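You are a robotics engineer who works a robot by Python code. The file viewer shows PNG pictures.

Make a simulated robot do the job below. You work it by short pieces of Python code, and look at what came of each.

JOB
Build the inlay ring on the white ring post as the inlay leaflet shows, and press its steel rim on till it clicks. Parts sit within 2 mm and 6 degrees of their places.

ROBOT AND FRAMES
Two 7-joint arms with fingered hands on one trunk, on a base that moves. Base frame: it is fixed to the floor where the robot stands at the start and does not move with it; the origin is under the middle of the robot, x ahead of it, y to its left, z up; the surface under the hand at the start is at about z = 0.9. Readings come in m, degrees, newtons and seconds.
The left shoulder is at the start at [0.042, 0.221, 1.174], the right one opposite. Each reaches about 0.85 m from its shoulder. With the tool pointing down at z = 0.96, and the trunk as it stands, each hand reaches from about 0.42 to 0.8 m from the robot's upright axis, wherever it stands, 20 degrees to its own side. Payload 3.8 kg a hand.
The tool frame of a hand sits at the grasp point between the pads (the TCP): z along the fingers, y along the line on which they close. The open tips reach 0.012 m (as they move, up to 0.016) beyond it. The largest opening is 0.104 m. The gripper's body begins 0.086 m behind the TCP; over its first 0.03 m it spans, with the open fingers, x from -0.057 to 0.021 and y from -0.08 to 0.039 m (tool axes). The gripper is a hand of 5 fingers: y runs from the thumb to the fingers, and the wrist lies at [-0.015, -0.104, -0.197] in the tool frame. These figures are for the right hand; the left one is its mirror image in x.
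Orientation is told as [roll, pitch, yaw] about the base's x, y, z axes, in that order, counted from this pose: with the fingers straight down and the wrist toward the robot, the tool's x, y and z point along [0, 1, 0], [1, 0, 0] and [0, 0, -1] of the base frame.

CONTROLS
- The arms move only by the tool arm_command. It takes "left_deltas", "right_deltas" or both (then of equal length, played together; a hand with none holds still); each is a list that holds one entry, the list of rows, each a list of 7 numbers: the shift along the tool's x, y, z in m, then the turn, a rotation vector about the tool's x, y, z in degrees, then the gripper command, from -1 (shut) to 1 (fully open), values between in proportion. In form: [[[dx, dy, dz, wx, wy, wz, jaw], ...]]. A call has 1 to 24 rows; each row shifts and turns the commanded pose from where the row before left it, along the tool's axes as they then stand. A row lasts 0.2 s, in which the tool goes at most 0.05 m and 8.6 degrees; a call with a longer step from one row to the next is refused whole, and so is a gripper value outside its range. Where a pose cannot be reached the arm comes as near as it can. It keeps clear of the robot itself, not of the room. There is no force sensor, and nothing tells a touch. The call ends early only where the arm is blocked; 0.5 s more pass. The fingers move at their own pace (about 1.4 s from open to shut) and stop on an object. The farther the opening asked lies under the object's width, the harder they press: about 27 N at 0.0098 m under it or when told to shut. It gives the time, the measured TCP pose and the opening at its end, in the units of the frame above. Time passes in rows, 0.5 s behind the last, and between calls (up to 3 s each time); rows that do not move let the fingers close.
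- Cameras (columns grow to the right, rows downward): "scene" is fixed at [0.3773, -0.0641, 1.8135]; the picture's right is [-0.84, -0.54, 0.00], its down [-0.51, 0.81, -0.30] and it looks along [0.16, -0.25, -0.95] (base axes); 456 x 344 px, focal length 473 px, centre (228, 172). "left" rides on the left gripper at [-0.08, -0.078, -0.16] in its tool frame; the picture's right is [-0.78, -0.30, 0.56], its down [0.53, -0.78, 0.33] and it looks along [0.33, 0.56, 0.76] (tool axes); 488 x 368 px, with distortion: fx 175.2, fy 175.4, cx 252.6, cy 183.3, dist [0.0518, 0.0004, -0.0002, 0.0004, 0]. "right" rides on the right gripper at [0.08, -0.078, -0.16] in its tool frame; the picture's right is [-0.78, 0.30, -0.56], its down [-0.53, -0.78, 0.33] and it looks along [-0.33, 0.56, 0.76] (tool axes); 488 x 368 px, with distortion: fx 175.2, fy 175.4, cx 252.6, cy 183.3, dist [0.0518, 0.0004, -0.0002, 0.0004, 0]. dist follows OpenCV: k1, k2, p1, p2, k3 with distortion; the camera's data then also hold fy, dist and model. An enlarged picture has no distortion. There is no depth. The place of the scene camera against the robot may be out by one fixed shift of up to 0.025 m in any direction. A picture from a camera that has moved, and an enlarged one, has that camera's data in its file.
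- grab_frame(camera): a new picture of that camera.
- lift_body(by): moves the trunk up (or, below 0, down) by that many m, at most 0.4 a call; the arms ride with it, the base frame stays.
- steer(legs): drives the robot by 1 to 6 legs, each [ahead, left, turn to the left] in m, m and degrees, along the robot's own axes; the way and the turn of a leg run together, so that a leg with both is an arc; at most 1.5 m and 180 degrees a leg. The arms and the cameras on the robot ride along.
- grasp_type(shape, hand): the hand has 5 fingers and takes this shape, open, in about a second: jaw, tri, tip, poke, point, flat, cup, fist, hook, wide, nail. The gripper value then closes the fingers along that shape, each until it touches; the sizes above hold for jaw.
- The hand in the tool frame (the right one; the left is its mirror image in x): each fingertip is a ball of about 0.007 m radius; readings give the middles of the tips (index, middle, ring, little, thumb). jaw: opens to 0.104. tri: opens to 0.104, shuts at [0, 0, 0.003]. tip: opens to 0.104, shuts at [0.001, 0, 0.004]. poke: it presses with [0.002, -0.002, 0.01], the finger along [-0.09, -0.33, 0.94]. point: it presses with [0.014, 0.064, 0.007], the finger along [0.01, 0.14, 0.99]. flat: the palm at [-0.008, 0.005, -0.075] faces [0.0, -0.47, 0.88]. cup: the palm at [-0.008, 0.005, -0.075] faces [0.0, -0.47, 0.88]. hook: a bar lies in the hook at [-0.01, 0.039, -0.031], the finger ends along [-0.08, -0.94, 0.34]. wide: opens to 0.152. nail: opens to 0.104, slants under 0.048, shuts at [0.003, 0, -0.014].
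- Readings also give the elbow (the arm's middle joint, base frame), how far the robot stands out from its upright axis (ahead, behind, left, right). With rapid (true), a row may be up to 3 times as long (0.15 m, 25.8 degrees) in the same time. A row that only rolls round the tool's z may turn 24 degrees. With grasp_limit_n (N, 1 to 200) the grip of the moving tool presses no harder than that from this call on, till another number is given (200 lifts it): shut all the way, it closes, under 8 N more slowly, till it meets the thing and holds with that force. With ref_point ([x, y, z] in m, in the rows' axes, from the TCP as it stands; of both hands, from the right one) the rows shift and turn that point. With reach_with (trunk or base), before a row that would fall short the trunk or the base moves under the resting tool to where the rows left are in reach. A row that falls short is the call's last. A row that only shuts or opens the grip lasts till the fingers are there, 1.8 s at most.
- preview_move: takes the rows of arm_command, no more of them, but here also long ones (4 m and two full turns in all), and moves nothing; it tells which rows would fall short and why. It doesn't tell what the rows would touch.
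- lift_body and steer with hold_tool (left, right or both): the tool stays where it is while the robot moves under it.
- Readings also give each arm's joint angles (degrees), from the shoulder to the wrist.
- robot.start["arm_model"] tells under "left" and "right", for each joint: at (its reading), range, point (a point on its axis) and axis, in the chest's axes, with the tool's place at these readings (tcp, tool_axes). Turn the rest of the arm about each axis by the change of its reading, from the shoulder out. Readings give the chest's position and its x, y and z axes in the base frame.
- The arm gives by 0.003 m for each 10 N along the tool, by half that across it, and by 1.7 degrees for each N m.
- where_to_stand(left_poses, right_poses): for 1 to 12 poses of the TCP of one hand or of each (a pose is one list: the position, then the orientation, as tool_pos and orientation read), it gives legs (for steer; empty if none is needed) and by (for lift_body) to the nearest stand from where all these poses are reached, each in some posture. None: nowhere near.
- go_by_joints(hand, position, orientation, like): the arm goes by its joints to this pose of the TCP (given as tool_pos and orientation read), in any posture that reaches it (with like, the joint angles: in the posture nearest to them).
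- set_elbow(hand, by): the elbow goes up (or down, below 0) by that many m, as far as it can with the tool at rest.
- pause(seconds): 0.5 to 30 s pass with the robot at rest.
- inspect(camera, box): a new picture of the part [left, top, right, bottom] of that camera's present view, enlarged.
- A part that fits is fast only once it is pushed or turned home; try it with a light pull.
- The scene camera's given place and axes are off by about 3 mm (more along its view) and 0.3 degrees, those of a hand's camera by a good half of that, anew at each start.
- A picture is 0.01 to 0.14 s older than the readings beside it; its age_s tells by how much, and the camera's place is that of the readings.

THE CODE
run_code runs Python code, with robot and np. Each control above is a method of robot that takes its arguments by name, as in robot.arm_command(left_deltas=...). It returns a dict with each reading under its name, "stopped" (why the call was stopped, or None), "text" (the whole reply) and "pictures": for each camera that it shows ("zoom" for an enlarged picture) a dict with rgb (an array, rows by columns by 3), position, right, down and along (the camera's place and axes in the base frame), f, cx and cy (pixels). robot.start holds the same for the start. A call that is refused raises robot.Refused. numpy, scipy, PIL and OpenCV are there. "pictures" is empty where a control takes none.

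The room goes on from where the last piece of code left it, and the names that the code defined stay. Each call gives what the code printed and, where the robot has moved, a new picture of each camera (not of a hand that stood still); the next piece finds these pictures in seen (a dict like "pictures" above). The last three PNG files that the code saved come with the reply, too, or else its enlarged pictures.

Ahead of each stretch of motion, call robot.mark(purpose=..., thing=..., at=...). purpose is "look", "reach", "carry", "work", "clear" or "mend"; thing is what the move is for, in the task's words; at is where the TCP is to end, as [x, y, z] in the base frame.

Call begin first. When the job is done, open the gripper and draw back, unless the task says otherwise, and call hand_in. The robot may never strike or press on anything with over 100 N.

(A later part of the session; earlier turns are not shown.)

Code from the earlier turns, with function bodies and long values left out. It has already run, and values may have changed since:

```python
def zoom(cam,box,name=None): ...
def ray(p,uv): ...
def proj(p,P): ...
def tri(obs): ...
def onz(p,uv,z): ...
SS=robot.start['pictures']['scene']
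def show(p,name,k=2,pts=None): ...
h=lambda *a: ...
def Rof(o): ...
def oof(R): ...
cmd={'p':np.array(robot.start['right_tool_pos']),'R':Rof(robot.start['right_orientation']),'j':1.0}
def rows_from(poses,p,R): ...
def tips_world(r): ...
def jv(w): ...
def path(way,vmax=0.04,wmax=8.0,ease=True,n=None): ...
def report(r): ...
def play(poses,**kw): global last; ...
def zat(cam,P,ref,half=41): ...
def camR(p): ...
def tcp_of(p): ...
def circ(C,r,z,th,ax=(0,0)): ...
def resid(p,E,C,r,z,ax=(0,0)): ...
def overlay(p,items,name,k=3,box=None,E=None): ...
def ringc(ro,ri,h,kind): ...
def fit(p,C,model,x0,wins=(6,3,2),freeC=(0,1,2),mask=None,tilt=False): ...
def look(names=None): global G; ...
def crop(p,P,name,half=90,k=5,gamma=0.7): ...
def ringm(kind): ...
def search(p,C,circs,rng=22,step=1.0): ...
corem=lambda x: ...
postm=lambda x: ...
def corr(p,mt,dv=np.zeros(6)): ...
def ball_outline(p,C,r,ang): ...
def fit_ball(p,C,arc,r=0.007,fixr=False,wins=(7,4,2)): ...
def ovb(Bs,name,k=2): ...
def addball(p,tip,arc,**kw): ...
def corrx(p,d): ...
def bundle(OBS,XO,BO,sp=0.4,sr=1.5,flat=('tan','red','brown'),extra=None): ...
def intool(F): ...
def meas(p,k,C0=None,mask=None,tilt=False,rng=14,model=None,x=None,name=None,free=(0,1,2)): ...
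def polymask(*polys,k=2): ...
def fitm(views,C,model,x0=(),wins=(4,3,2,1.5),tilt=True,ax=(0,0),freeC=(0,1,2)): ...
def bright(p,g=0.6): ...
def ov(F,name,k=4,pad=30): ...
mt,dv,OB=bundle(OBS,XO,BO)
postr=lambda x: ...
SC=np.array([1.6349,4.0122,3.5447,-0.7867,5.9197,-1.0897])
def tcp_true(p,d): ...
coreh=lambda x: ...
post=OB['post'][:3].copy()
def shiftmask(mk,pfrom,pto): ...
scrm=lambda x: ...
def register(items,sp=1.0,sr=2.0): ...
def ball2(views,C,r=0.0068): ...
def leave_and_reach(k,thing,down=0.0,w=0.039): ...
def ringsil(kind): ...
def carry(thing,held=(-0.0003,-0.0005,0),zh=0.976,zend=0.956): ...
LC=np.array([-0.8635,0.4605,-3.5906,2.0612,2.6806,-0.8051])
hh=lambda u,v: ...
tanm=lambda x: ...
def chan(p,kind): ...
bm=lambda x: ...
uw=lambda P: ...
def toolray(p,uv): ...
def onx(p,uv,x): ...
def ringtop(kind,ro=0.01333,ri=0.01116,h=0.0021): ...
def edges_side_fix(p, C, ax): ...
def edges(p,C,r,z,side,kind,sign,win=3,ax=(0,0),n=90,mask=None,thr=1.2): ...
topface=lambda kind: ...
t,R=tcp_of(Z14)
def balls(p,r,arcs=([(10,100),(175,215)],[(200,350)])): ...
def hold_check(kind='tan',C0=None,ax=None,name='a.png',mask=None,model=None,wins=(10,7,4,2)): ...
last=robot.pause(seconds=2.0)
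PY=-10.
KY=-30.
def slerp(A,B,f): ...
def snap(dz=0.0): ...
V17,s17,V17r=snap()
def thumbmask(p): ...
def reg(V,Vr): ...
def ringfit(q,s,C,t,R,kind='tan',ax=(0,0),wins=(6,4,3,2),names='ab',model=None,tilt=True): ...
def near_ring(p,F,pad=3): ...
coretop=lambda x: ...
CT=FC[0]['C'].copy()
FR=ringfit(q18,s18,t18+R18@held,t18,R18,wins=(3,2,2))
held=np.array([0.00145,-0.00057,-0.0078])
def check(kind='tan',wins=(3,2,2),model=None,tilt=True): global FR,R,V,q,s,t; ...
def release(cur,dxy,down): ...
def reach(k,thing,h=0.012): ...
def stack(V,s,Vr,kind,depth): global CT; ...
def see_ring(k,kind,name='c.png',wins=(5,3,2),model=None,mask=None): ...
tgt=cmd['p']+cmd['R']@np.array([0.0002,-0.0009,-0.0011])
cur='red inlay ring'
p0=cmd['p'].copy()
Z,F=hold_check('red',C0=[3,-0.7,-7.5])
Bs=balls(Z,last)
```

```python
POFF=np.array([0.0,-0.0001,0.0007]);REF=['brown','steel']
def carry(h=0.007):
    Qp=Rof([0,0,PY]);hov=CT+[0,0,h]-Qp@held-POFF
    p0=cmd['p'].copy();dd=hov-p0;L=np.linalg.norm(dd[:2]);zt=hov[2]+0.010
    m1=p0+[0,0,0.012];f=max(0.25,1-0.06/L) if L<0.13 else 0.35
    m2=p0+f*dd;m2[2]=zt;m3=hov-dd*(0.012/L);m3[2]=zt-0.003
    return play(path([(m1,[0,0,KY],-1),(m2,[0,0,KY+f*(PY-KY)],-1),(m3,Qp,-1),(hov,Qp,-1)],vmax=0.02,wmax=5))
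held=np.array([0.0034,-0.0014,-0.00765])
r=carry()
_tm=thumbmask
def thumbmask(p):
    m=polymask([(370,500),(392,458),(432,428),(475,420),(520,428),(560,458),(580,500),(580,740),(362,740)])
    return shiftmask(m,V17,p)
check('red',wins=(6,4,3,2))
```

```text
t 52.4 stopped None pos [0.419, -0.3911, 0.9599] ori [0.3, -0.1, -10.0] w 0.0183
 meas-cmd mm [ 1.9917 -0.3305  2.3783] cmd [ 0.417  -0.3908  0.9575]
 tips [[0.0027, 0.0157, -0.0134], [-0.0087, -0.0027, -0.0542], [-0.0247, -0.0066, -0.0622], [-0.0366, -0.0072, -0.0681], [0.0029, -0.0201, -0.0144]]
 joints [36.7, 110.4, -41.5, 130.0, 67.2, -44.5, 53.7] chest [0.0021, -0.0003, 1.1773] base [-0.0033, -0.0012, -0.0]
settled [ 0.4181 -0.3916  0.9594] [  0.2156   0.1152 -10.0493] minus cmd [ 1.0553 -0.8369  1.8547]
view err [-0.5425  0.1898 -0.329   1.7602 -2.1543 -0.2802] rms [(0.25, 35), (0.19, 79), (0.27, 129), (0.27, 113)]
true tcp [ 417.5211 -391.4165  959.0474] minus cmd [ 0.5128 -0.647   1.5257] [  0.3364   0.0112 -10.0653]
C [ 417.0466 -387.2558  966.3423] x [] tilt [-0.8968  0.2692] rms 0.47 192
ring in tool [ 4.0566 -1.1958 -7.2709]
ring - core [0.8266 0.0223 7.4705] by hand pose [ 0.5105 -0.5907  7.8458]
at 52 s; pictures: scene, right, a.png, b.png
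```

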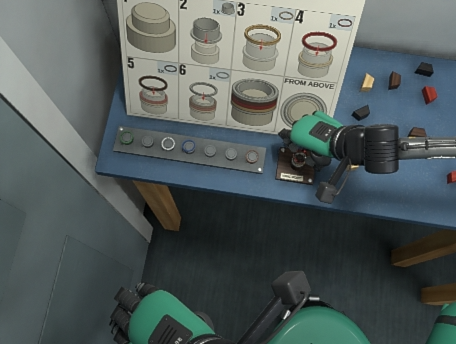

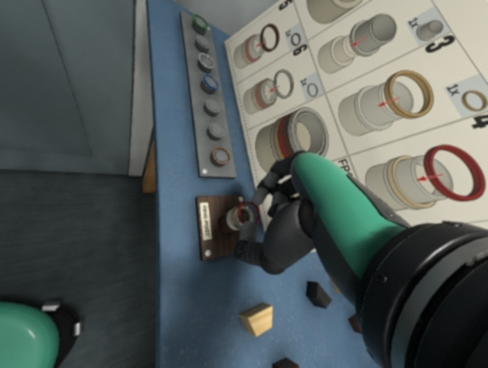

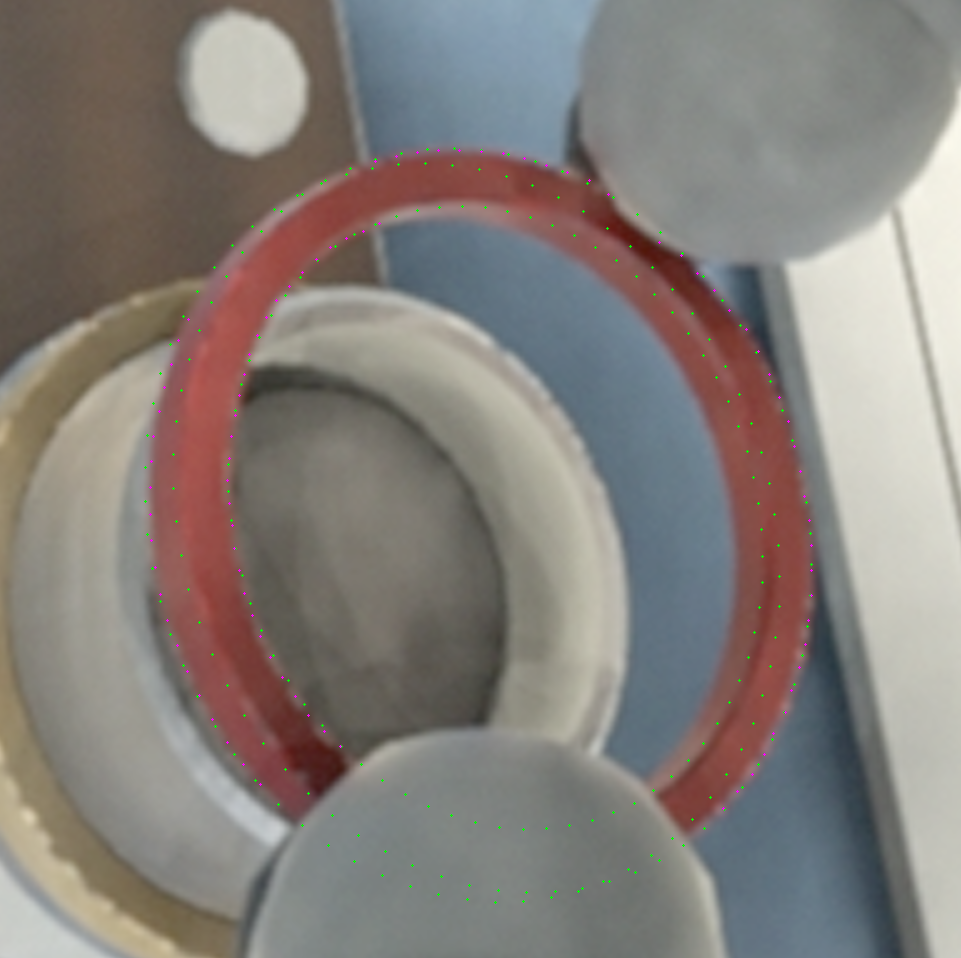

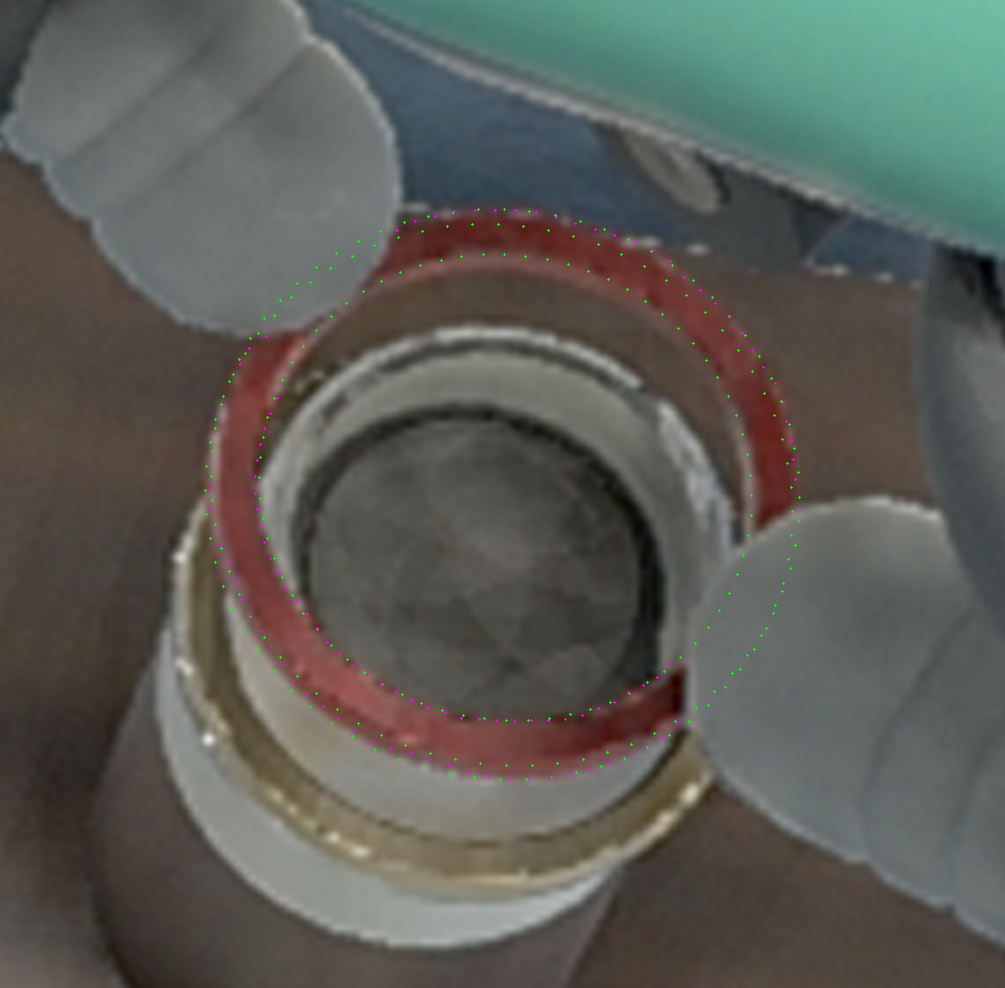

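```python
held=R.T@(FR[0]['C']-t)
d=CT+[0,0,0.0027]-FR[0]['C']
p0=cmd['p']+[d[0],d[1],0]
r=play([(p0+[0,0,d[2]*f],cmd['R'],-1) for f in (0.4,0.8,1)])
check('red')
```

```text
t 53.4 stopped None pos [0.4172, -0.3907, 0.9532] ori [0.3, 0.0, -10.1] w 0.0183
 meas-cmd mm [1.0183 0.0918 0.4488] cmd [ 0.4162 -0.3908  0.9528]
 tips [[0.0027, 0.0157, -0.0134], [-0.0087, -0.0027, -0.0542], [-0.0247, -0.0066, -0.0622], [-0.0366, -0.0072, -0.0681], [0.0029, -0.0201, -0.0144]]
 joints [36.4, 110.2, -42.2, 130.1, 66.0, -44.1, 54.5] chest [0.0021, -0.0003, 1.1773] base [-0.0033, -0.0012, -0.0]
settled [ 0.4167 -0.3915  0.9538] [  0.2058   0.2532 -10.0674] minus cmd [ 0.568  -0.694   1.0511]
view err [-0.2722  0.1872 -0.2356  1.2212 -2.1971 -1.3687] rms [(0.18, 35), (0.29, 78), (0.21, 129), (0.32, 107)]
true tcp [ 416.4774 -391.2986  953.5668] minus cmd [ 0.2957 -0.5068  0.8156] [  0.2967   0.1416 -10.1455]
C [ 416.0301 -386.9821  960.9562] x [] tilt [-1.146   0.8918] rms 0.52 180
ring in tool [ 4.2084 -1.2189 -7.3647]
ring - core [-0.1899  0.296   2.0844] by hand pose [-0.194   0.1429  1.9898]
at 53 s; pictures: scene, right, a.png, b.png
```

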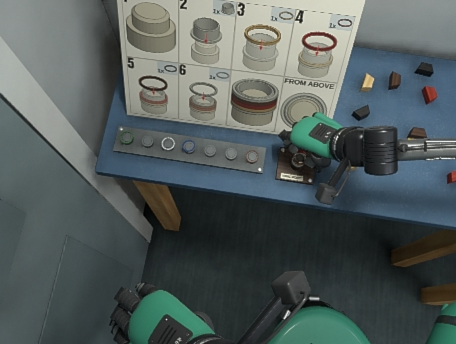

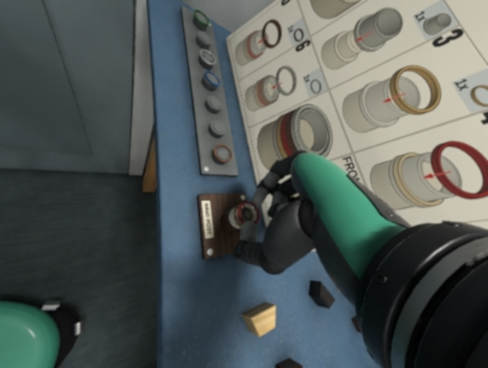

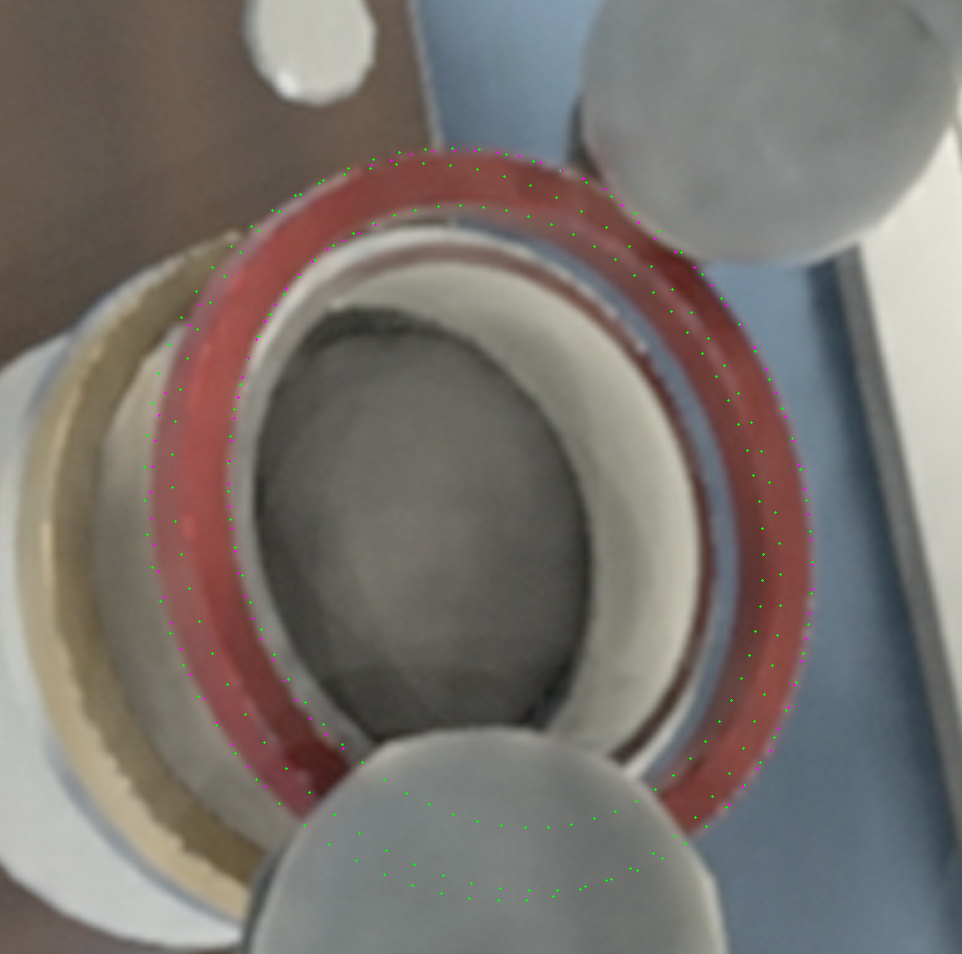

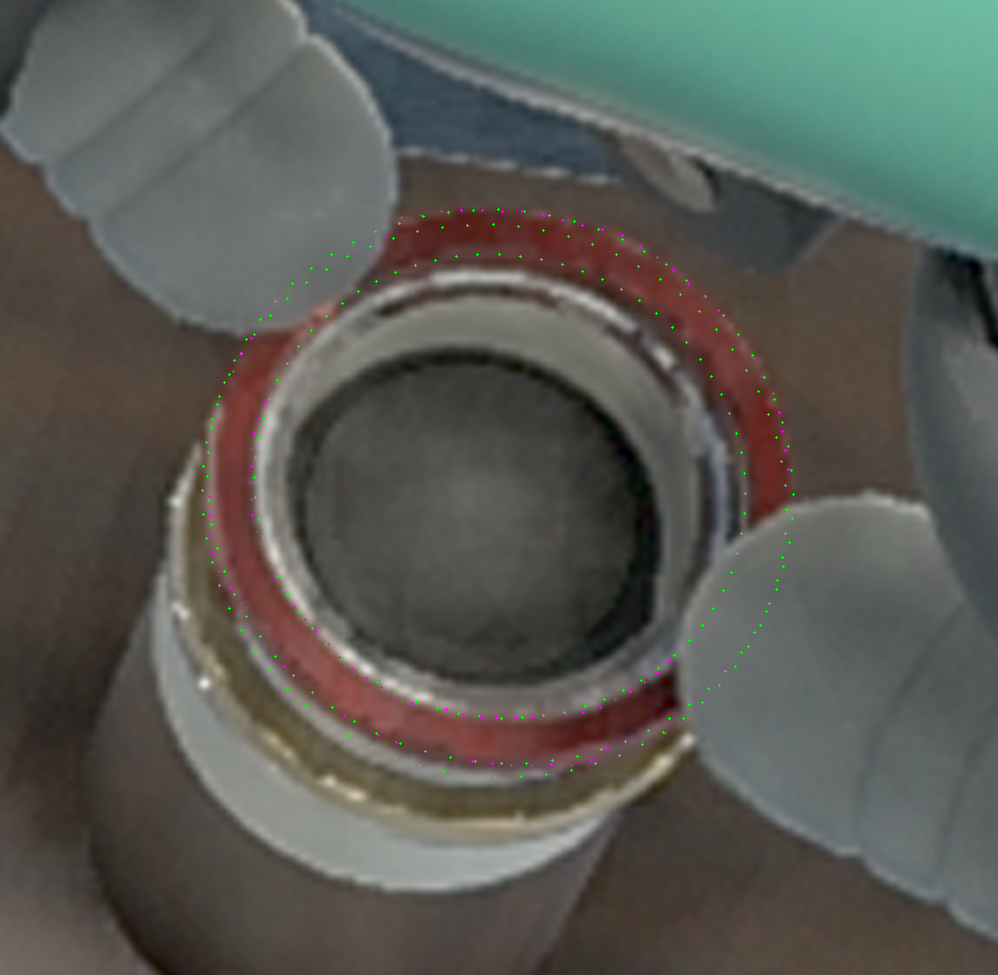

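```python
held=R.T@(FR[0]['C']-t)
p0=cmd['p']+[0.0001,-0.00015,0]
r=play([(p0+[0,0,-z/1000],cmd['R'],-1) for z in (0.5,1.2,2.0,3.0,4.3,5.5)])
check('red')
```

```text
t 54.8 stopped None pos [0.4172, -0.3904, 0.9475] ori [0.2, 0.0, -10.0] w 0.0183
 meas-cmd mm [0.9183 0.5418 0.2488] cmd [ 0.4163 -0.3909  0.9473]
 tips [[0.0027, 0.0157, -0.0134], [-0.0087, -0.0027, -0.0542], [-0.0247, -0.0066, -0.0622], [-0.0366, -0.0072, -0.0681], [0.0029, -0.0201, -0.0144]]
 joints [36.0, 109.6, -42.7, 130.0, 64.7, -43.8, 55.1] chest [0.0021, -0.0004, 1.1773] base [-0.0033, -0.0012, -0.0]
settled [ 0.4168 -0.3904  0.9484] [  0.1712   0.2159 -10.0925] minus cmd [0.5135 0.5153 1.1502]
view err [-0.0276 -0.9043 -0.4017  1.0273 -1.9797  0.063 ] rms [(0.29, 33), (0.17, 82), (0.24, 129), (0.42, 108)]
true tcp [ 416.7675 -391.3307  947.9997] minus cmd [ 0.4858 -0.3889  0.7485] [  0.249    0.1145 -10.0887]
C [ 416.3996 -387.0396  955.3365] x [] tilt [-2.3598  0.9919] rms 0.51 183
ring in tool [ 4.1922 -1.1285 -7.3164]
ring - core [ 0.1796  0.2385 -3.5353] by hand pose [ 0.0935  0.2701 -3.4866]
at 55 s; pictures: scene, right, a.png, b.png
```

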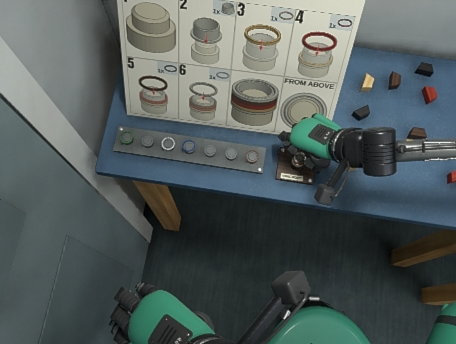

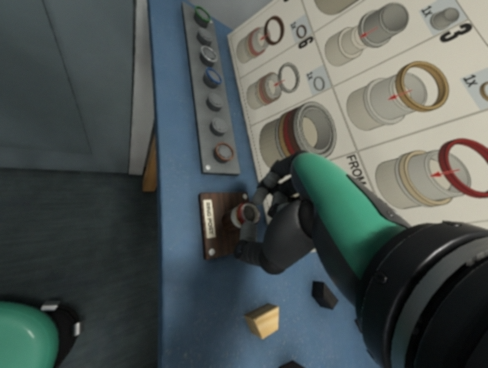

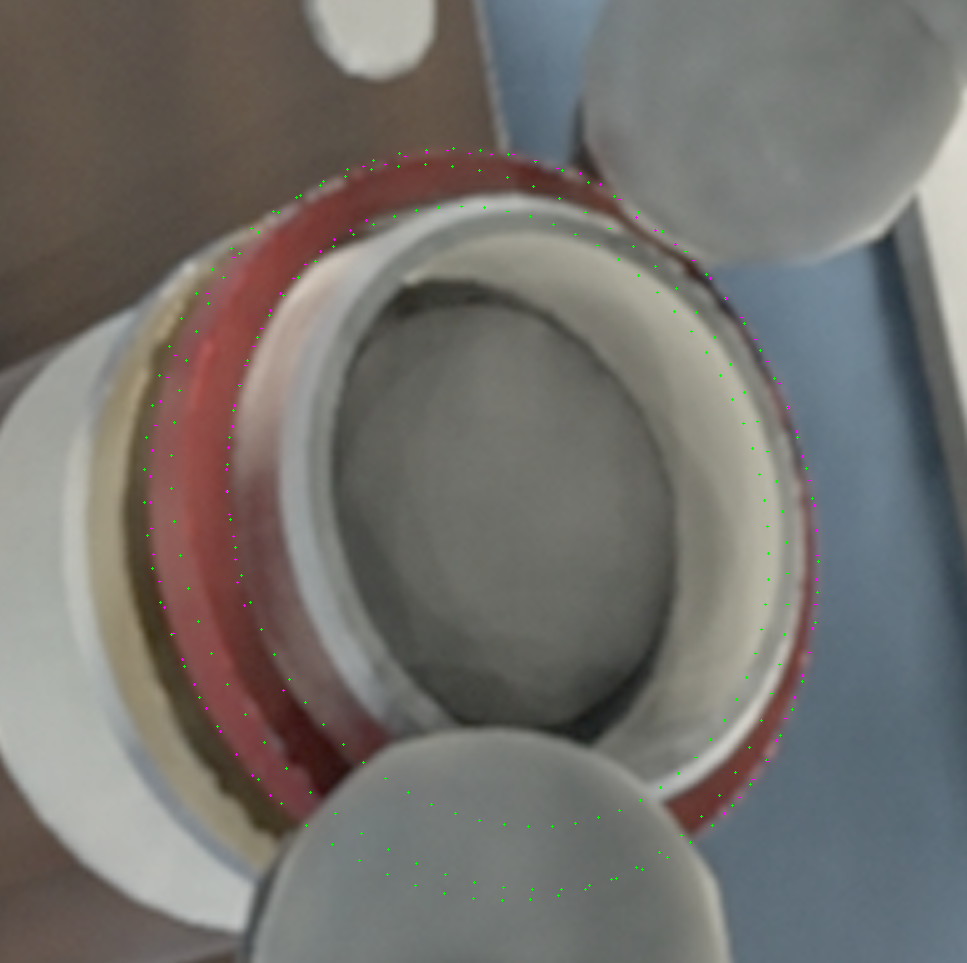

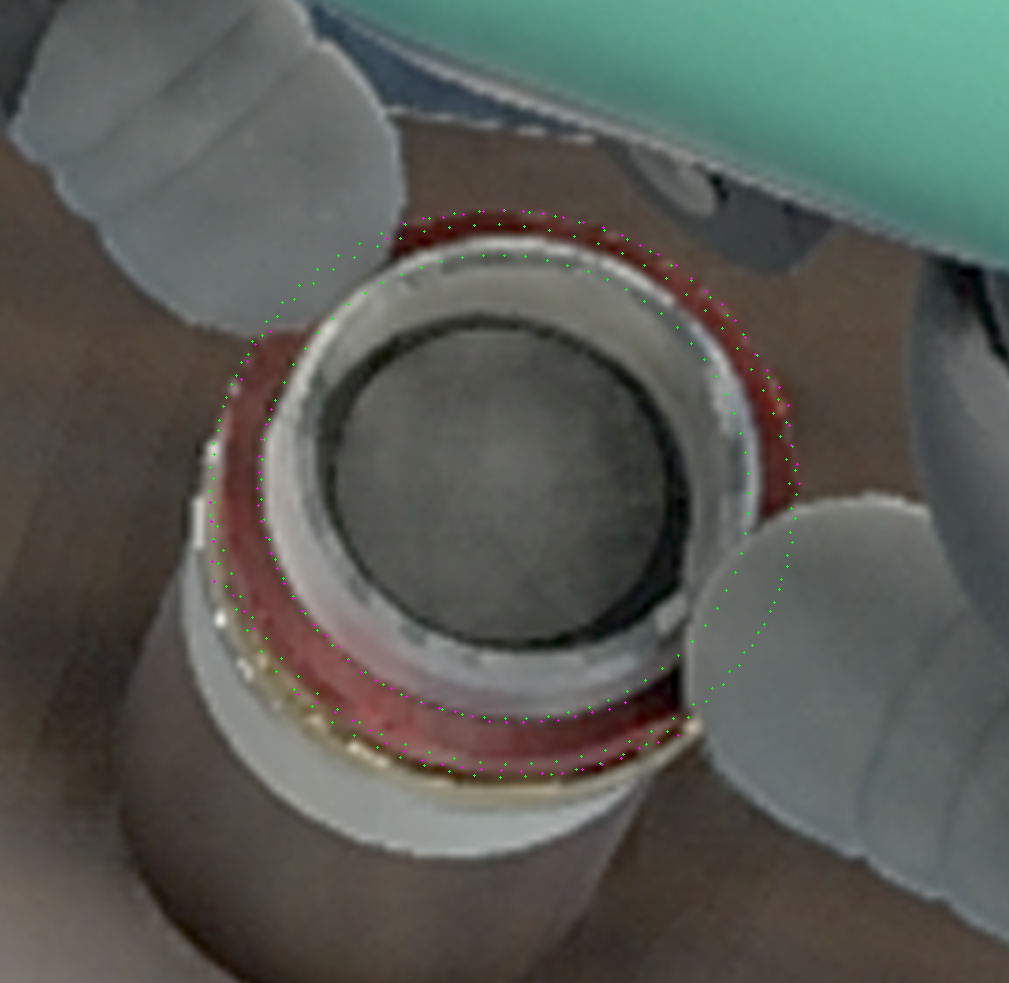

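```python
r=release('red inlay ring',(0,0),0.0)
V,s,Vr=snap();stack(V,s,Vr,'red',0.0065);show(bright(V,0.8),'c.png')
```

```text
t 56.9 stopped None pos [0.416, -0.3895, 0.9689] ori [0.2, 0.0, -10.1] w 0.0349
 meas-cmd mm [-0.2817  1.4418  1.6488] cmd [ 0.4163 -0.3909  0.9673]
 tips [[0.002, 0.0237, -0.0138], [-0.0089, -0.0042, -0.0472], [-0.0247, -0.0067, -0.0565], [-0.0362, -0.0079, -0.062], [0.0008, -0.0258, -0.0152]]
 joints [37.3, 111.2, -40.5, 130.3, 69.2, -45.3, 52.7] chest [0.002, -0.0003, 1.1773] base [-0.0033, -0.0012, -0.0]
settled [ 0.4159 -0.391   0.9689] [  0.1672   0.1532 -10.2087] minus cmd [-0.4043 -0.0534  1.6411]
view err [ 0.6199  0.6243 -0.6057  1.2504 -0.7449  0.9497] rms [(0.25, 35), (0.34, 86), (0.22, 129), (0.31, 111)]
C [ 416.2576 -387.2363  958.7787] x [] tilt [0. 0.] rms 0.45 207
C [ 416.2576 -387.2363  958.7787] x [6.5866 8.0144] tilt [0. 0.] rms 0.69 147
core top - post [-0.3694  0.1994 12.7304]
at 57 s; pictures: scene, right, a.png, b.png, c.png
```

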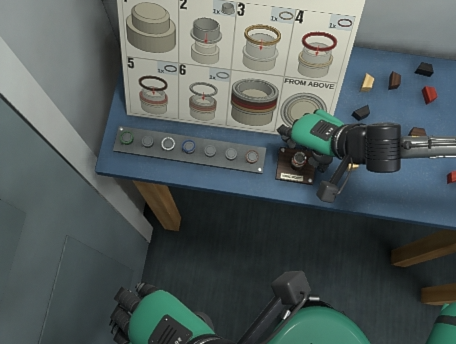

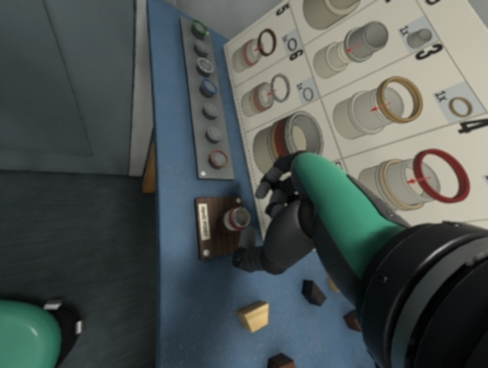

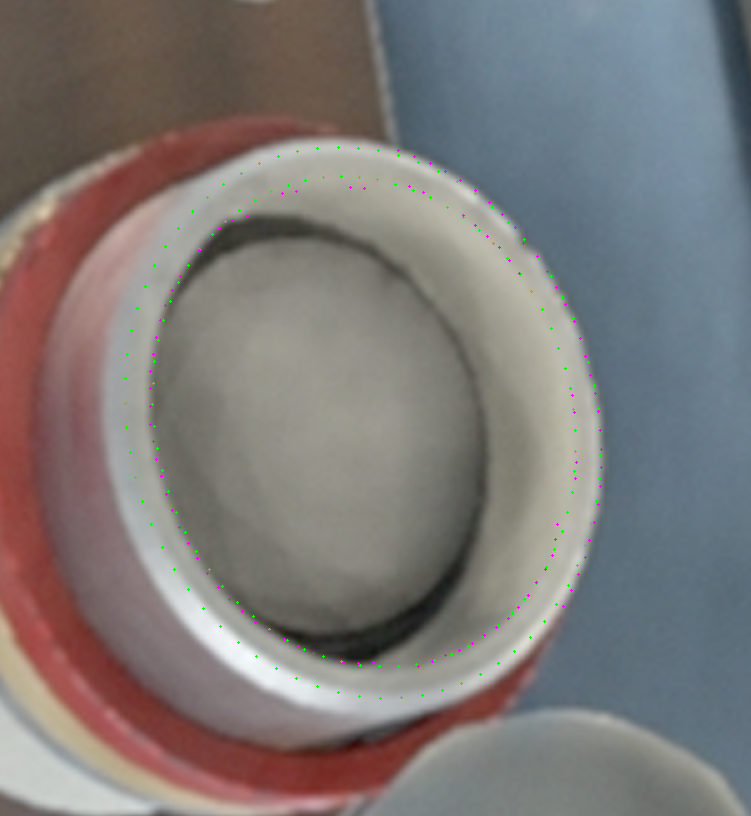

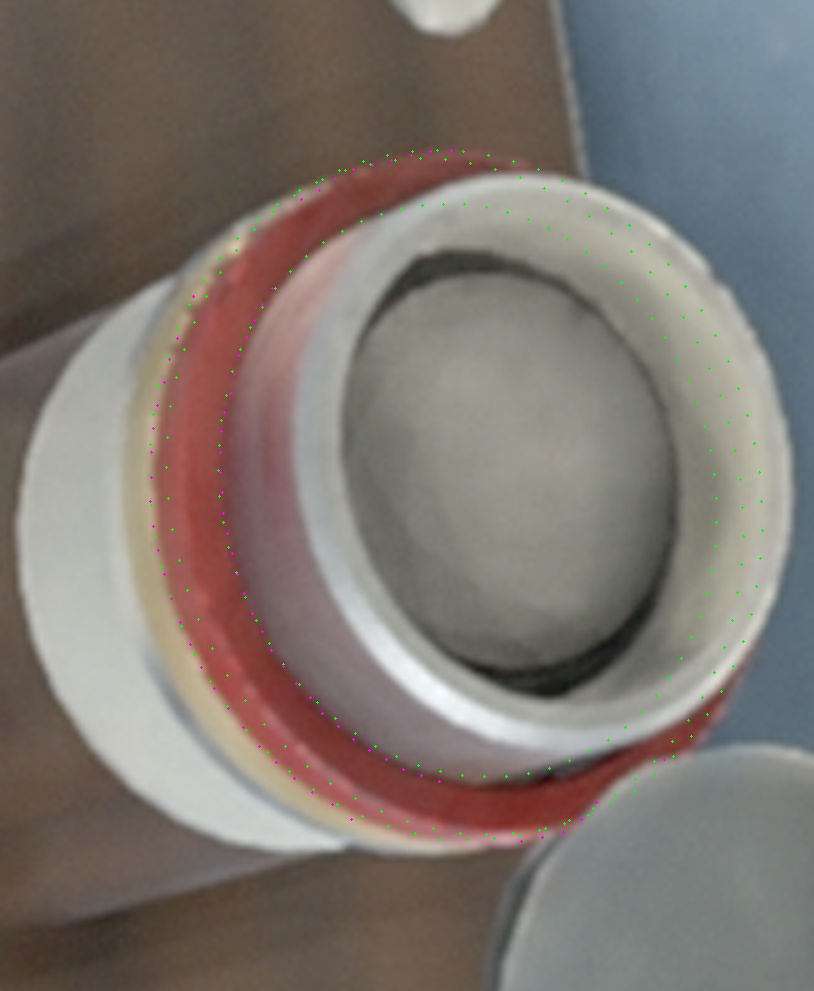

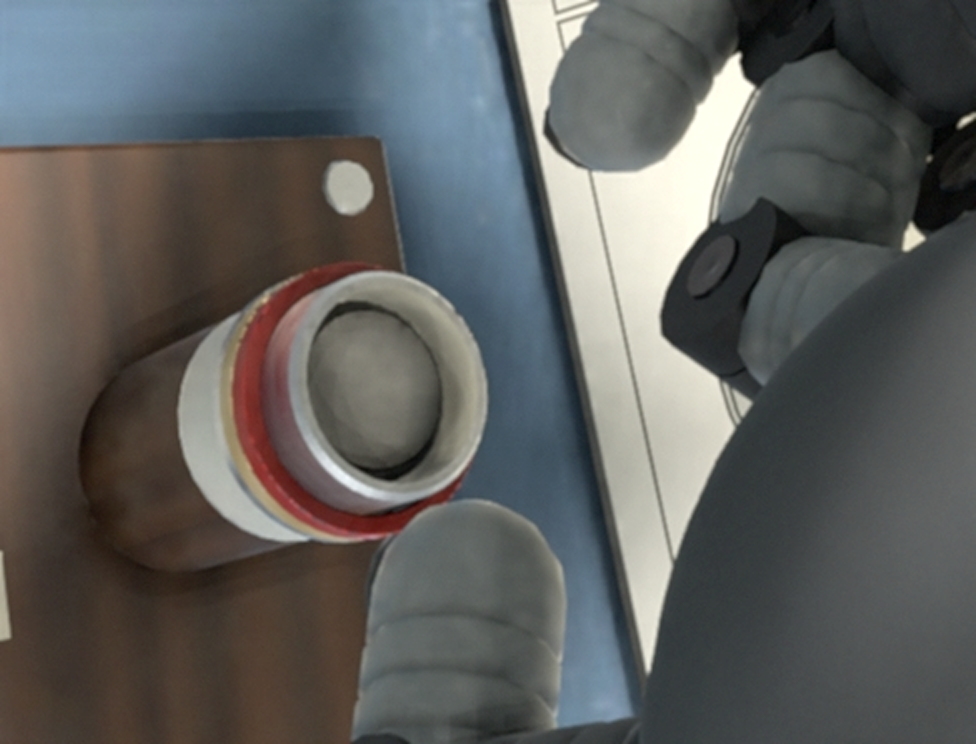

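```python
NG=np.array([0.0022,-0.0007,-0.0088])
r=reach('brown','brown inlay ring',h=0.010)
Z,a,b=see_ring('brown','red');show(bright(Z,0.7),'b.png')
```

```text
t 58.3 stopped None pos [0.4996, -0.3514, 0.9252] ori [0.2, 0.1, -30.0] w 0.0349
 meas-cmd mm [0.2525 2.2776 0.2903] cmd [ 0.4993 -0.3537  0.9249]
 tips [[0.002, 0.0237, -0.0138], [-0.0089, -0.0042, -0.0472], [-0.0247, -0.0067, -0.0565], [-0.0362, -0.0079, -0.062], [0.0008, -0.0258, -0.0152]]
 joints [37.4, 69.0, -32.5, 117.4, 40.2, -83.3, 66.9] chest [0.0023, -0.0003, 1.1773] base [-0.0033, -0.0012, -0.0]
settled [ 0.4998 -0.3526  0.9247] [  0.1422   0.2449 -30.0124] minus cmd [ 0.4993  1.0428 -0.207 ]
C [ 500.5982 -351.4875  922.5198] x [] tilt [0. 0.] rms 0.4 122
in tool by size [1.3639 0.0861 2.1859] by known height [ 1.9191 -0.5102  1.    ]
at 58 s; pictures: scene, right, c.png, b.png
```

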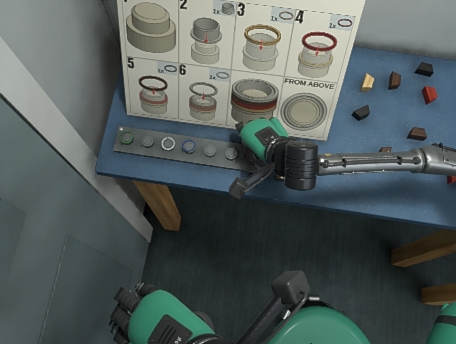

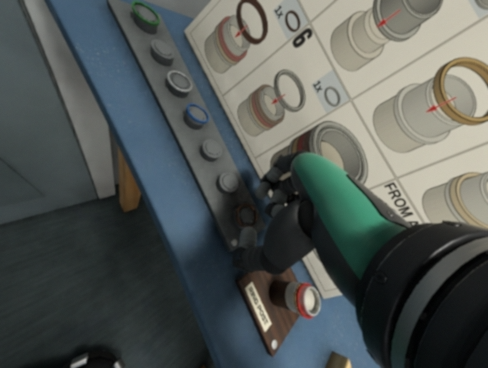

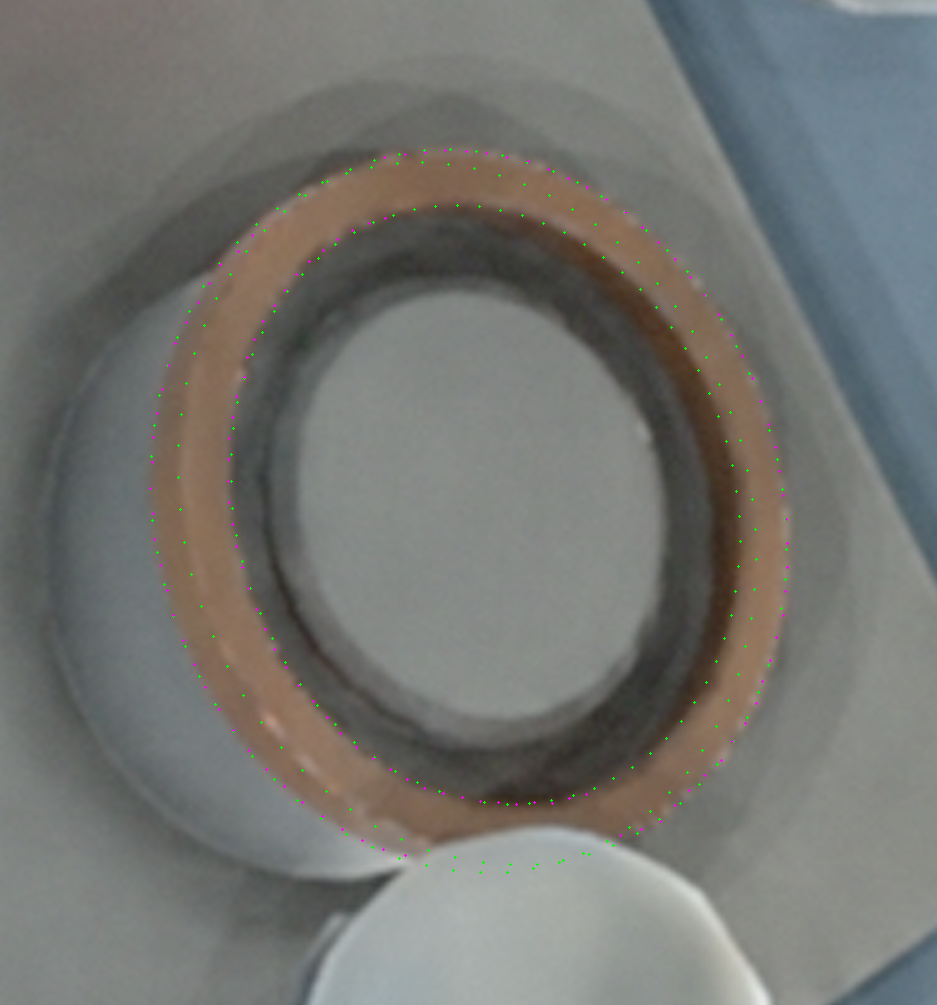

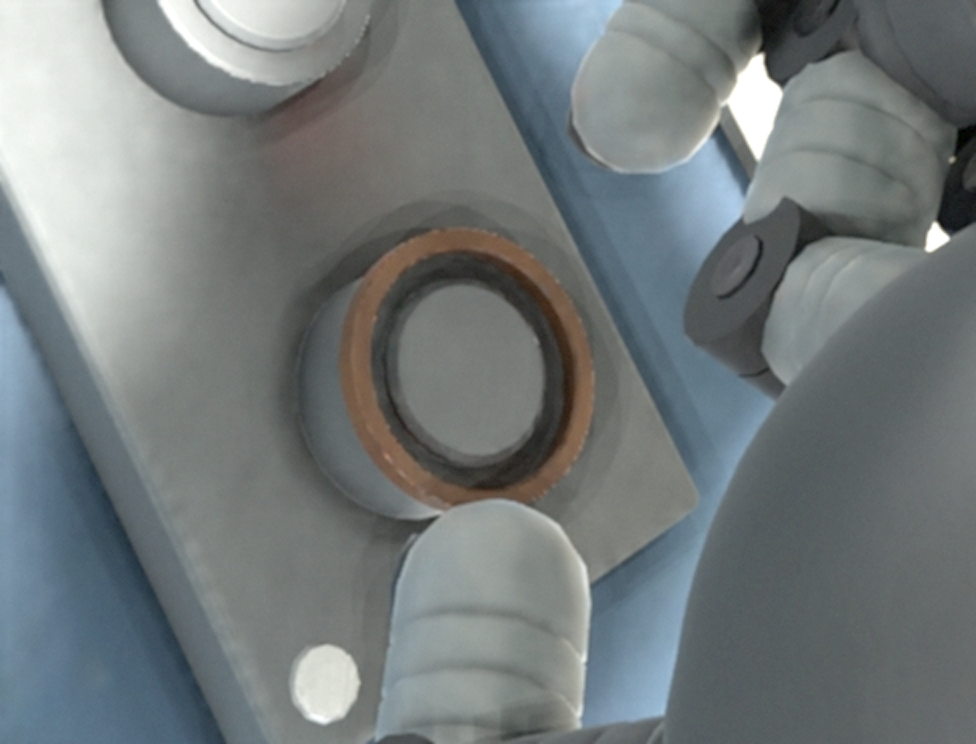

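```python
NG=np.array([0.0015,-0.0007,-0.0087])
tgt=cmd['p']+cmd['R']@(np.array([0.0018,-0.0004,0.0013])-NG)
r=play(path([(tgt,cmd['R'],cmd['j'])],vmax=0.005))
Z,a,b=see_ring('brown','red',mask=lambda uv:uv[1]>245)
```

```text
t 59.2 stopped None pos [0.5012, -0.3523, 0.916] ori [0.2, 0.1, -29.9] w 0.0349
 meas-cmd mm [1.4427 1.2677 1.0903] cmd [ 0.4998 -0.3536  0.9149]
 tips [[0.002, 0.0237, -0.0138], [-0.0089, -0.0042, -0.0472], [-0.0247, -0.0067, -0.0565], [-0.0362, -0.0079, -0.062], [0.0008, -0.0258, -0.0152]]
 joints [36.5, 68.8, -33.1, 116.9, 39.2, -82.0, 67.3] chest [0.0022, -0.0003, 1.1773] base [-0.0033, -0.0012, -0.0]
settled [ 0.5012 -0.3529  0.9162] [  0.1022   0.1765 -29.9375] minus cmd [1.4416 0.6764 1.2421]
C [ 501.5506 -351.4908  924.169 ] x [] tilt [0. 0.] rms 0.38 118
in tool by size [ 1.4034 -0.4189 -8.0134] by known height [ 1.1557 -0.1842 -7.5553]
at 59 s; pictures: scene, right, c.png
```

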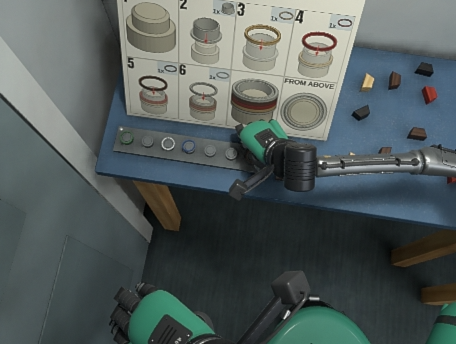

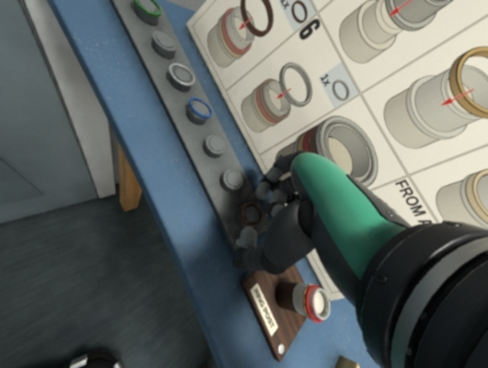

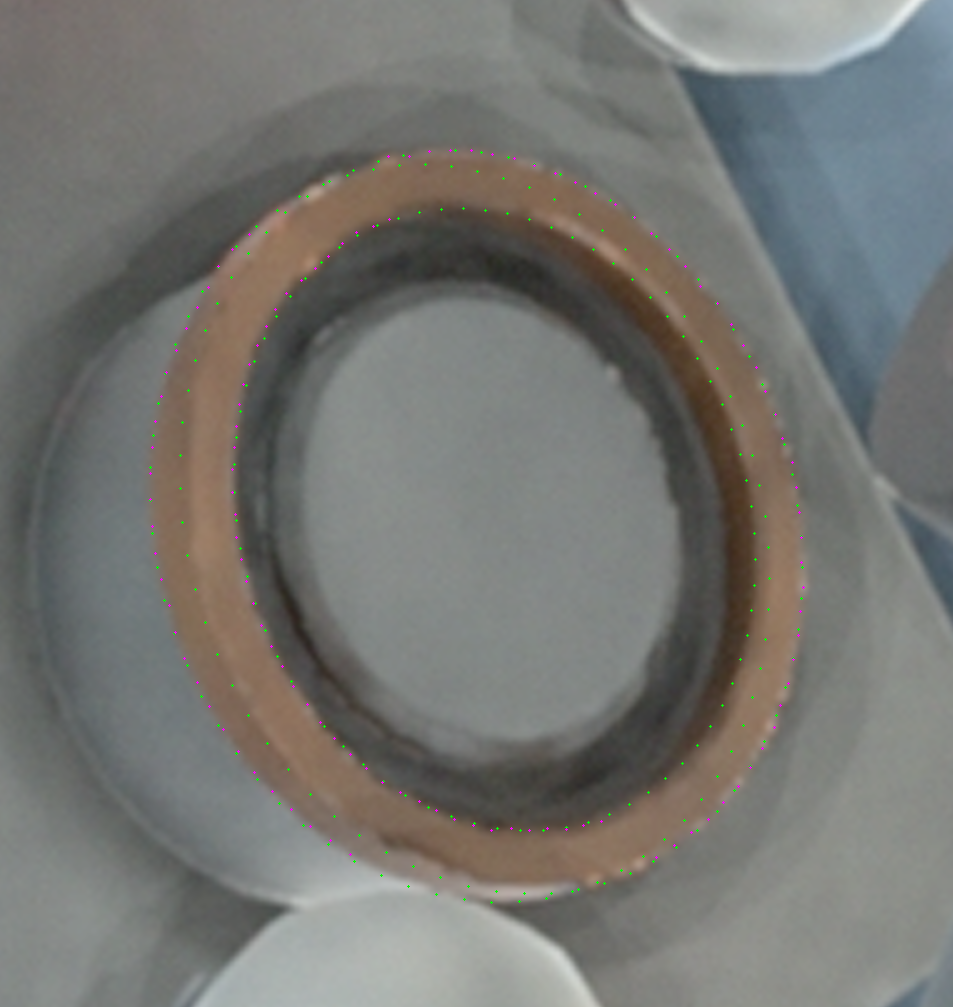

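```python
p0=cmd['p']+[0,0,-0.0003]
r=play([(p0,cmd['R'],cmd['j']),(p0,cmd['R'],-1)],grasp_limit_n=4)
Z,F=hold_check('red',C0=[1.5,-0.4,-7.5],wins=(7,4,2))
if 0.017<last['right_width']<0.023:
    cur='brown inlay ring'
    robot.mark(purpose='carry',thing=cur,at=[float(post[0]),float(post[1]),0.950])
    r=play([(p0+[0,0,z/1000],cmd['R'],-1) for z in (1,2.5,4.5,6)])
    Z,F=hold_check('red',C0=[1.5,-0.4,-7.2],wins=(7,4,2),name='c.png');Bs=balls(Z,last);show(bright(Z,0.7),'b.png')
```

```text
t 62.9 stopped None pos [0.5007, -0.352, 0.9158] ori [0.2, 0.0, -29.9] w 0.0002
 meas-cmd mm [0.9427 1.5677 1.1903] cmd [ 0.4998 -0.3536  0.9146]
 tips [[0.0033, 0.0068, -0.0124], [-0.0089, -0.0042, -0.0472], [-0.0247, -0.0067, -0.0565], [-0.0362, -0.0079, -0.062], [0.0022, -0.005, -0.015]]
 joints [36.5, 68.9, -33.0, 117.0, 39.3, -82.1, 67.3] chest [0.002, -0.0002, 1.1773] base [-0.0033, -0.0012, -0.0]
settled [ 0.4999 -0.3541  0.9144] [  0.1994   0.2002 -29.9269] minus cmd [ 0.1394 -0.5501 -0.2265]
C [ 504.8322 -376.439   881.6962] x [] tilt [14.3485 14.1388] rms 0.35 20
in tool [-16.996   15.5274  32.574 ] normal in tool (deg) [-5.0839 18.8265]
at 63 s; pictures: scene, right, a.png
```

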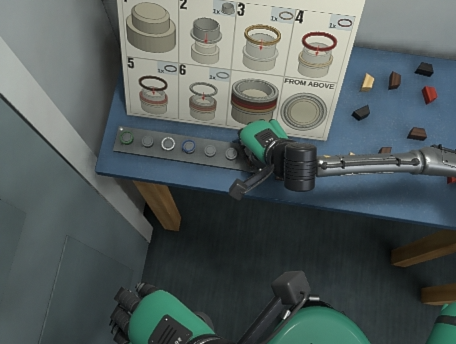

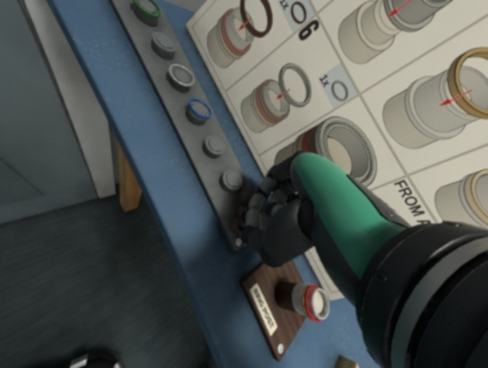

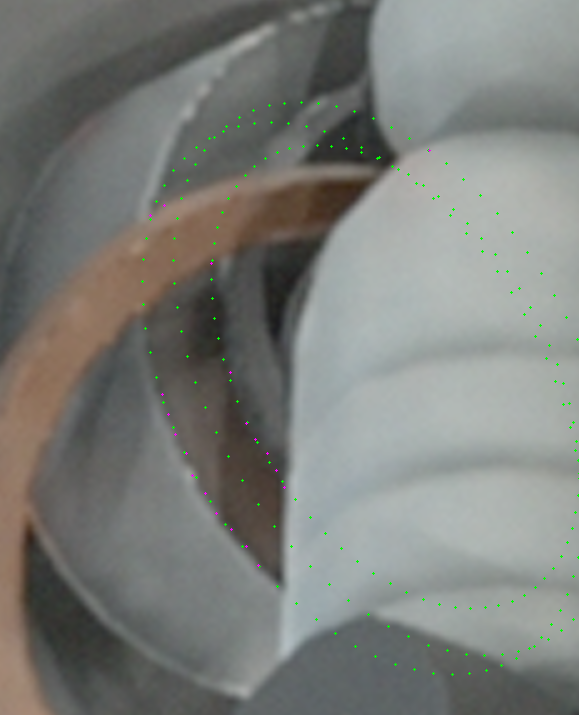

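```python
show(bright(Z,0.7),'a.png')
Sb=corrx(zat('scene',OB['brown'][:3]+[0.004,-0.003,0],SS,38),SC);show(bright(Sb,0.7),'b.png')
GL=robot.grab_frame(camera='left')['pictures']['left'];Lb=corrx(zat('left',OB['brown'][:3],GL),LC);show(bright(Lb,0.7),'c.png')
```

```text
at 63 s; pictures: a.png, b.png, c.png
```

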